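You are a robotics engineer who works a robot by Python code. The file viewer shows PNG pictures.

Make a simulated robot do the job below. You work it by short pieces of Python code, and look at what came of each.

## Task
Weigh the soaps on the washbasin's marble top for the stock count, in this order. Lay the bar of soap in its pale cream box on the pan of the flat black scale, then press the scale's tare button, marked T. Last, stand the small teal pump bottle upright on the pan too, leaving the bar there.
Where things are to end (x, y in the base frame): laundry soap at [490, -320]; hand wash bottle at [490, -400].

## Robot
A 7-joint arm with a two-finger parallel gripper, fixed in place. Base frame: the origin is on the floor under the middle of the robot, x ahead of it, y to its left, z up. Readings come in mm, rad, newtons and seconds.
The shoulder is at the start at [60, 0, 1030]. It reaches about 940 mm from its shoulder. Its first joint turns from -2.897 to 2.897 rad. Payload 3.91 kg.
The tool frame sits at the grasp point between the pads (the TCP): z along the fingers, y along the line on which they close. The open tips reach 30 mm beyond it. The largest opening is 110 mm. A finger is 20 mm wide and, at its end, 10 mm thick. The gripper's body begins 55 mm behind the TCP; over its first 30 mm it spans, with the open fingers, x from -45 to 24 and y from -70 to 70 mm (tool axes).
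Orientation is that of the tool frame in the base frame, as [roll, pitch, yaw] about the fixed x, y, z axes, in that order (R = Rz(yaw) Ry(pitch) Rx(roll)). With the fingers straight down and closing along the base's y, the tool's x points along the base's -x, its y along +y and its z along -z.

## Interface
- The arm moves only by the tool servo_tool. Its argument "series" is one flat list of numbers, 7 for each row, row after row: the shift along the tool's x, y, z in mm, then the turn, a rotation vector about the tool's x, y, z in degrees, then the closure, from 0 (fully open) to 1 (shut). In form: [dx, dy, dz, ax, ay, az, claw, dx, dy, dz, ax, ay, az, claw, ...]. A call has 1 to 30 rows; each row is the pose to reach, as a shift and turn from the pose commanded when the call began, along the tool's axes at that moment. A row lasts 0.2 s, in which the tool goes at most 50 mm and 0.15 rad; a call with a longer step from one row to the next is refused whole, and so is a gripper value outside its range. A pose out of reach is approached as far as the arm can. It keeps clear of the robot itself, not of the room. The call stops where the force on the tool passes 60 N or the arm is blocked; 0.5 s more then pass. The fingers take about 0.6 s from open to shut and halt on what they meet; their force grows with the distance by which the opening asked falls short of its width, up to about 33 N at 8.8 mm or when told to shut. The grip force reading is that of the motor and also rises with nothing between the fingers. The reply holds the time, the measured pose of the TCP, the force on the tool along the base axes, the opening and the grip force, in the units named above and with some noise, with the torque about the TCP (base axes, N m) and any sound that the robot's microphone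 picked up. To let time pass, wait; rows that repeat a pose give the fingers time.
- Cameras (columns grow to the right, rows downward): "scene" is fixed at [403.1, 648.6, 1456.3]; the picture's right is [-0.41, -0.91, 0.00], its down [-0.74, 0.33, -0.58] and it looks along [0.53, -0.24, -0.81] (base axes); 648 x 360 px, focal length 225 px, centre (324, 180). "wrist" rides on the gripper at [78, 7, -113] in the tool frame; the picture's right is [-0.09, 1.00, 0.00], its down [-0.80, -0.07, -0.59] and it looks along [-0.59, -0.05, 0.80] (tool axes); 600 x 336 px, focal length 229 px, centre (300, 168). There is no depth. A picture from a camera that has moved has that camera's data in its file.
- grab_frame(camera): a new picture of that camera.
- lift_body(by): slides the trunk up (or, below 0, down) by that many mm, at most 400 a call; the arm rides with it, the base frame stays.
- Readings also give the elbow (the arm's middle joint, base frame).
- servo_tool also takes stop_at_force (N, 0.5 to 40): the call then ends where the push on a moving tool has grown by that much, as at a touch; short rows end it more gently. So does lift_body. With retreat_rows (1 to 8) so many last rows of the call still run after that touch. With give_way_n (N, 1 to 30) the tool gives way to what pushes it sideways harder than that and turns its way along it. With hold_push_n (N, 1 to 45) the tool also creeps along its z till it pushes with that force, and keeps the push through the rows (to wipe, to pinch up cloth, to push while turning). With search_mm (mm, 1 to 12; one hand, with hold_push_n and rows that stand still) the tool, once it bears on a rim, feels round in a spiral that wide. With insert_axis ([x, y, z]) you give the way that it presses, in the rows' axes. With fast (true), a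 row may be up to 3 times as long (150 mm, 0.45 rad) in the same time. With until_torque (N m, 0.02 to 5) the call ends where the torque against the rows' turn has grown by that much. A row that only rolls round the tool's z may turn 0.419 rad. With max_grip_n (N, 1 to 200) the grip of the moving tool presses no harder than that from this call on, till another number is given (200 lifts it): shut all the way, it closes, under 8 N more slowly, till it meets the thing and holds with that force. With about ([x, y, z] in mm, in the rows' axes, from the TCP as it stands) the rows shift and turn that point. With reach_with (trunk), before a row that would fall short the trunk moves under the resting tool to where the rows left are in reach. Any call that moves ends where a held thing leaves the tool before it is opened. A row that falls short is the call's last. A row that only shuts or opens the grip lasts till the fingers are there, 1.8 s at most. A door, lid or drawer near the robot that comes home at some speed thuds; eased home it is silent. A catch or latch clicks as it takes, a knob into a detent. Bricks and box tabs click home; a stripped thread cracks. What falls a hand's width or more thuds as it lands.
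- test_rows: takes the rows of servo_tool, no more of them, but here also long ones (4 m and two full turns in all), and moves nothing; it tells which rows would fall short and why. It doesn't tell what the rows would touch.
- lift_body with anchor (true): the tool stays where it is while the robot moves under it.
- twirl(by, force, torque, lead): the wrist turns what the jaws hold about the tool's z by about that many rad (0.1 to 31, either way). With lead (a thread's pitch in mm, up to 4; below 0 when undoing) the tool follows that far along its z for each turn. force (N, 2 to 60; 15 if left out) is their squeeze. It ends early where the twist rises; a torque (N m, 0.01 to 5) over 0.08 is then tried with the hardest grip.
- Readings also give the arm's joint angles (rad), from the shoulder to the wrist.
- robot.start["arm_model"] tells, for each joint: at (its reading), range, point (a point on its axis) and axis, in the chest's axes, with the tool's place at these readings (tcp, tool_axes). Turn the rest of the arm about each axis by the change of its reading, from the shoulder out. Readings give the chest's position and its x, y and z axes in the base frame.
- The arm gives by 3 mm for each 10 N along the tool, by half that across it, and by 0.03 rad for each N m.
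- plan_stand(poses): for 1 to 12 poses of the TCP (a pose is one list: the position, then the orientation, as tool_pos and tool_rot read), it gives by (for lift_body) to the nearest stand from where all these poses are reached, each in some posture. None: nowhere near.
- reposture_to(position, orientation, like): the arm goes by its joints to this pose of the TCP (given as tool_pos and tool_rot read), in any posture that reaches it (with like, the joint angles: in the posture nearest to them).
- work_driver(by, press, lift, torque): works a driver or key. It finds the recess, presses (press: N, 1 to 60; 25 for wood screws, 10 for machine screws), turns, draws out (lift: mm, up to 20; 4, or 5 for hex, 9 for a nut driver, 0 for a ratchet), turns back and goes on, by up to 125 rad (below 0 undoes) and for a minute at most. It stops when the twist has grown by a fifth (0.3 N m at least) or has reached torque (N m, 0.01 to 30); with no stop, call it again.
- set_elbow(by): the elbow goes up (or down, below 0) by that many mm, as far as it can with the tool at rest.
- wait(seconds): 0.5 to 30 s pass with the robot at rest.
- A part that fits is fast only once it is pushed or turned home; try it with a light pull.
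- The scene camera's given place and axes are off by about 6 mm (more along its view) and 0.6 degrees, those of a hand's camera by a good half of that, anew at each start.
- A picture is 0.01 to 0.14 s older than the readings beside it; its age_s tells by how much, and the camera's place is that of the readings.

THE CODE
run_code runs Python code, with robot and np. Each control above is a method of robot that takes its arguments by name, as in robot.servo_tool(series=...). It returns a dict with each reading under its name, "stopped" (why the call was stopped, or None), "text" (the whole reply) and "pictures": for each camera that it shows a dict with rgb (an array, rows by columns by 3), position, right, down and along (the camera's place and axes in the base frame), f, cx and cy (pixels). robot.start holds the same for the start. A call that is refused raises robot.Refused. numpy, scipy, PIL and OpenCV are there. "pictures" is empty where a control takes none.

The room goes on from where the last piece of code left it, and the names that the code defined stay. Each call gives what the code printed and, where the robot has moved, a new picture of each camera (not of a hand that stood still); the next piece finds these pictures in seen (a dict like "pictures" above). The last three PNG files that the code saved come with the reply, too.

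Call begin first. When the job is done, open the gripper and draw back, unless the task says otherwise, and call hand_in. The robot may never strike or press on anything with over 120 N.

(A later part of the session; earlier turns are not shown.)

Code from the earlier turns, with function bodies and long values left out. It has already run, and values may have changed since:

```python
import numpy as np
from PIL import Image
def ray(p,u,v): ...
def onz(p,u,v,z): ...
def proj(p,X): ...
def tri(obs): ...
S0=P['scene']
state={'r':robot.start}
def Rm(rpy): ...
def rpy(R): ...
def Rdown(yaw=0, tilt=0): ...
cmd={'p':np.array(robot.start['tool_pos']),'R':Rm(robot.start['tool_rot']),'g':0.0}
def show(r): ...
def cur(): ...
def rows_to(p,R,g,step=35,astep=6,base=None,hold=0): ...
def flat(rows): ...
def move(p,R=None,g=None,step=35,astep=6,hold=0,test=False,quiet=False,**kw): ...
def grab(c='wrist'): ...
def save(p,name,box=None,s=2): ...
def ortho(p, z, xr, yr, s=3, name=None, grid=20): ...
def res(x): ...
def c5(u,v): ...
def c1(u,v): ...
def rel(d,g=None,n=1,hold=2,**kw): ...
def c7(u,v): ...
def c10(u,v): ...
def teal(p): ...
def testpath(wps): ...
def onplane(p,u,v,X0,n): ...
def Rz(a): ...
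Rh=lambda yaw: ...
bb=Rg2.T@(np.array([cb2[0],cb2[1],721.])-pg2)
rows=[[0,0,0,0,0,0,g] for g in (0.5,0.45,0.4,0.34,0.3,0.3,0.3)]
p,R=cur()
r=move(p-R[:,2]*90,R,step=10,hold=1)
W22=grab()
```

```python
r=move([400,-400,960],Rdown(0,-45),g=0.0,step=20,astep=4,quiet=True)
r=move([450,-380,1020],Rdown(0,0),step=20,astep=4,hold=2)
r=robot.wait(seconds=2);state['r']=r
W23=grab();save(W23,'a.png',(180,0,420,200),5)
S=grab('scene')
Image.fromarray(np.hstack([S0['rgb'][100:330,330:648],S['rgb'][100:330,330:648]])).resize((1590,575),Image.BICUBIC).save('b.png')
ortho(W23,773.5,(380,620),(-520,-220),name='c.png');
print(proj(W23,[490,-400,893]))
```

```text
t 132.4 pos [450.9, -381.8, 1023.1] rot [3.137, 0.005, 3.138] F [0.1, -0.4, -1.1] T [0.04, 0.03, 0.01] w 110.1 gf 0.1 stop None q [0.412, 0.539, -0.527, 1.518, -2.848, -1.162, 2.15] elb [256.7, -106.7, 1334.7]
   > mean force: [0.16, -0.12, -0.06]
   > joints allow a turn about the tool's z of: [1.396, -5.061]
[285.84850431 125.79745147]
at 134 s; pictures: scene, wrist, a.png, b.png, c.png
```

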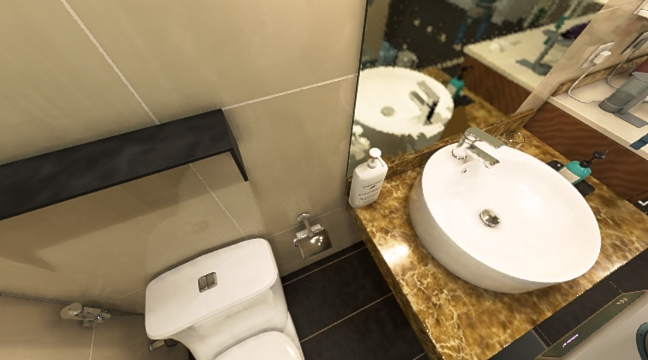

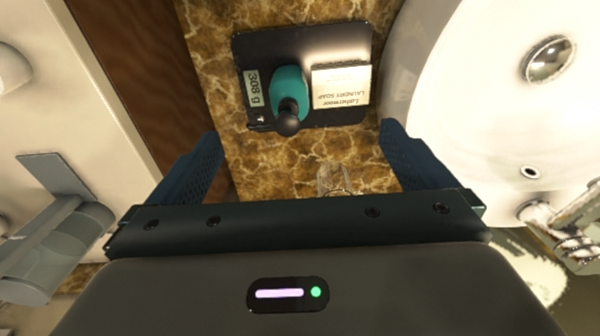

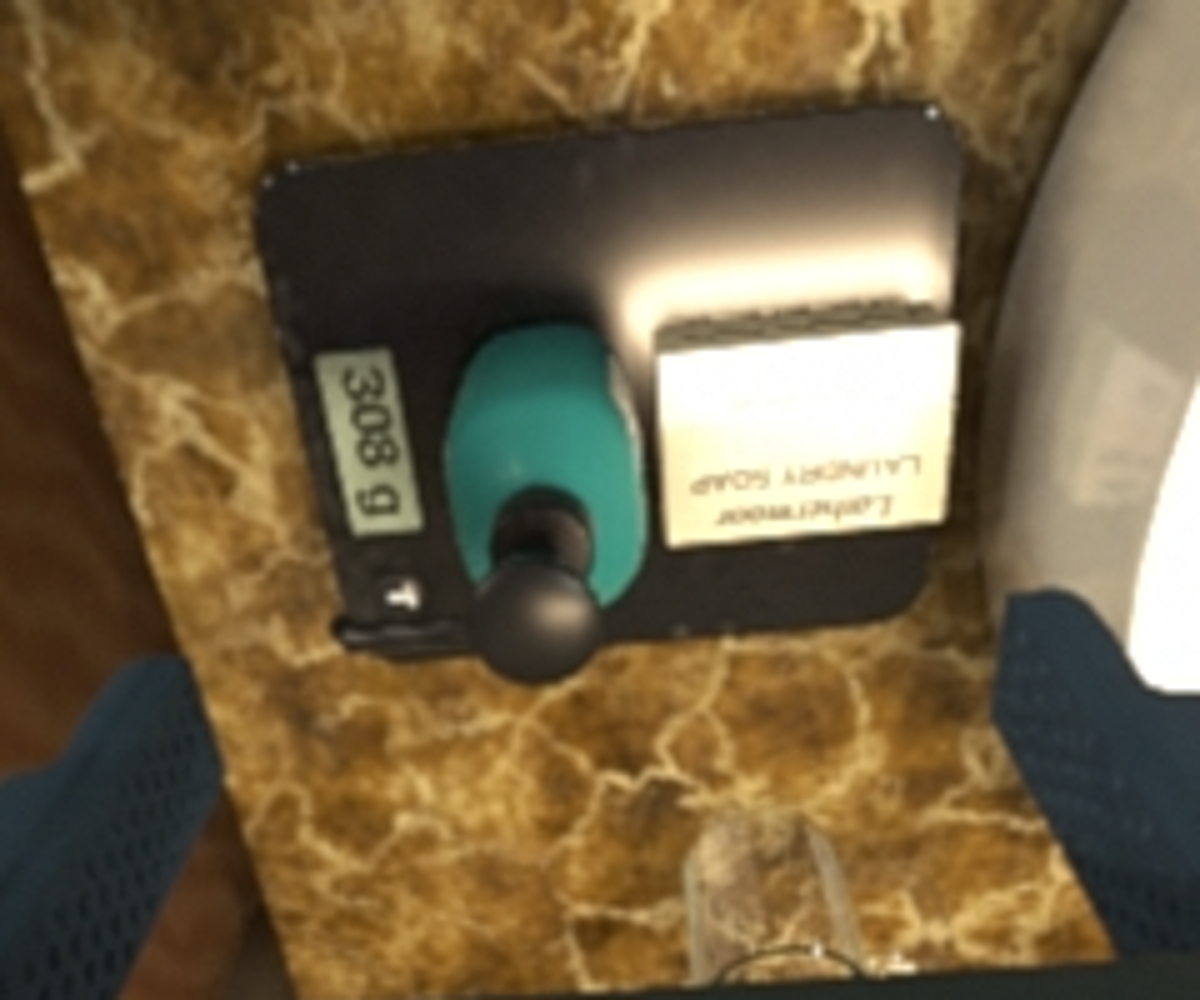

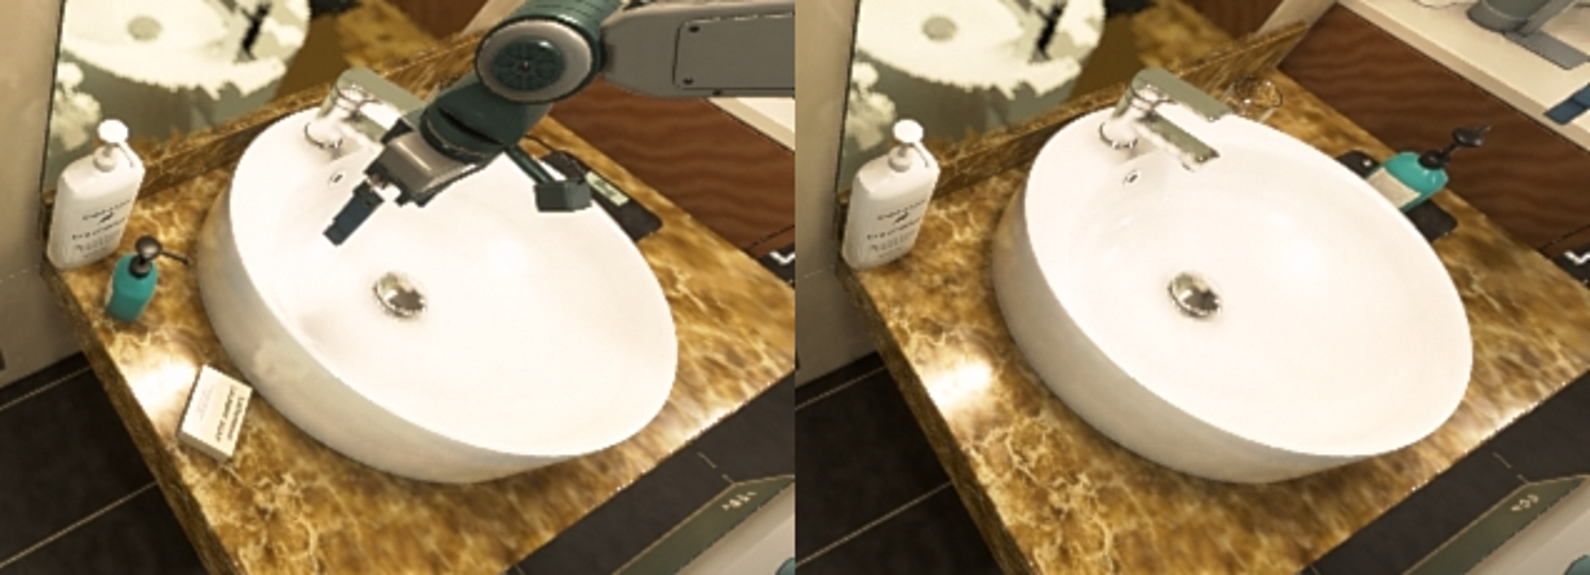

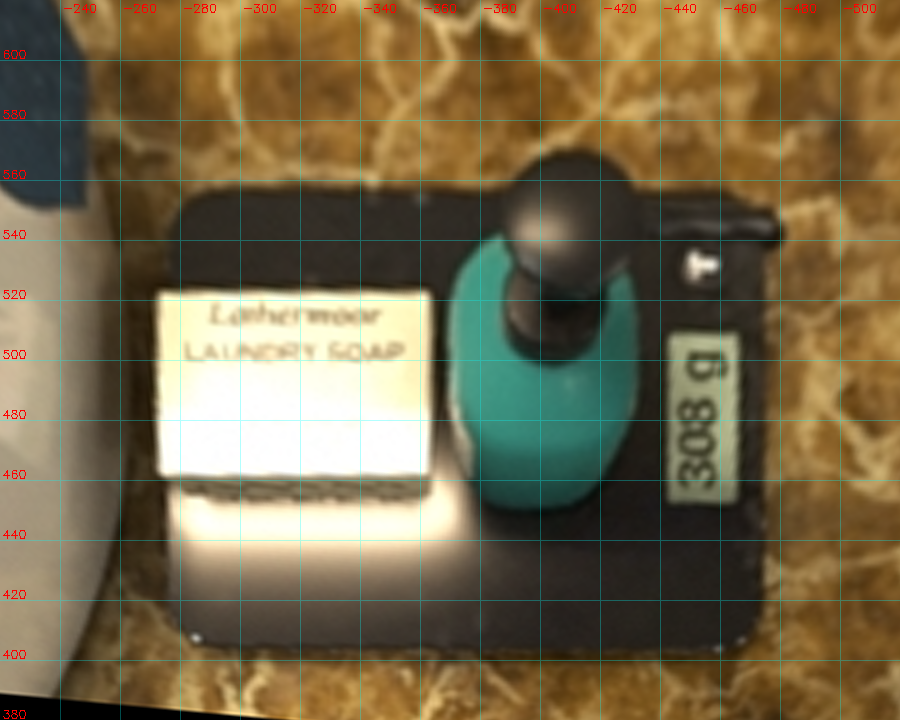

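Request:
hand_in()

```text
Handed in.
```

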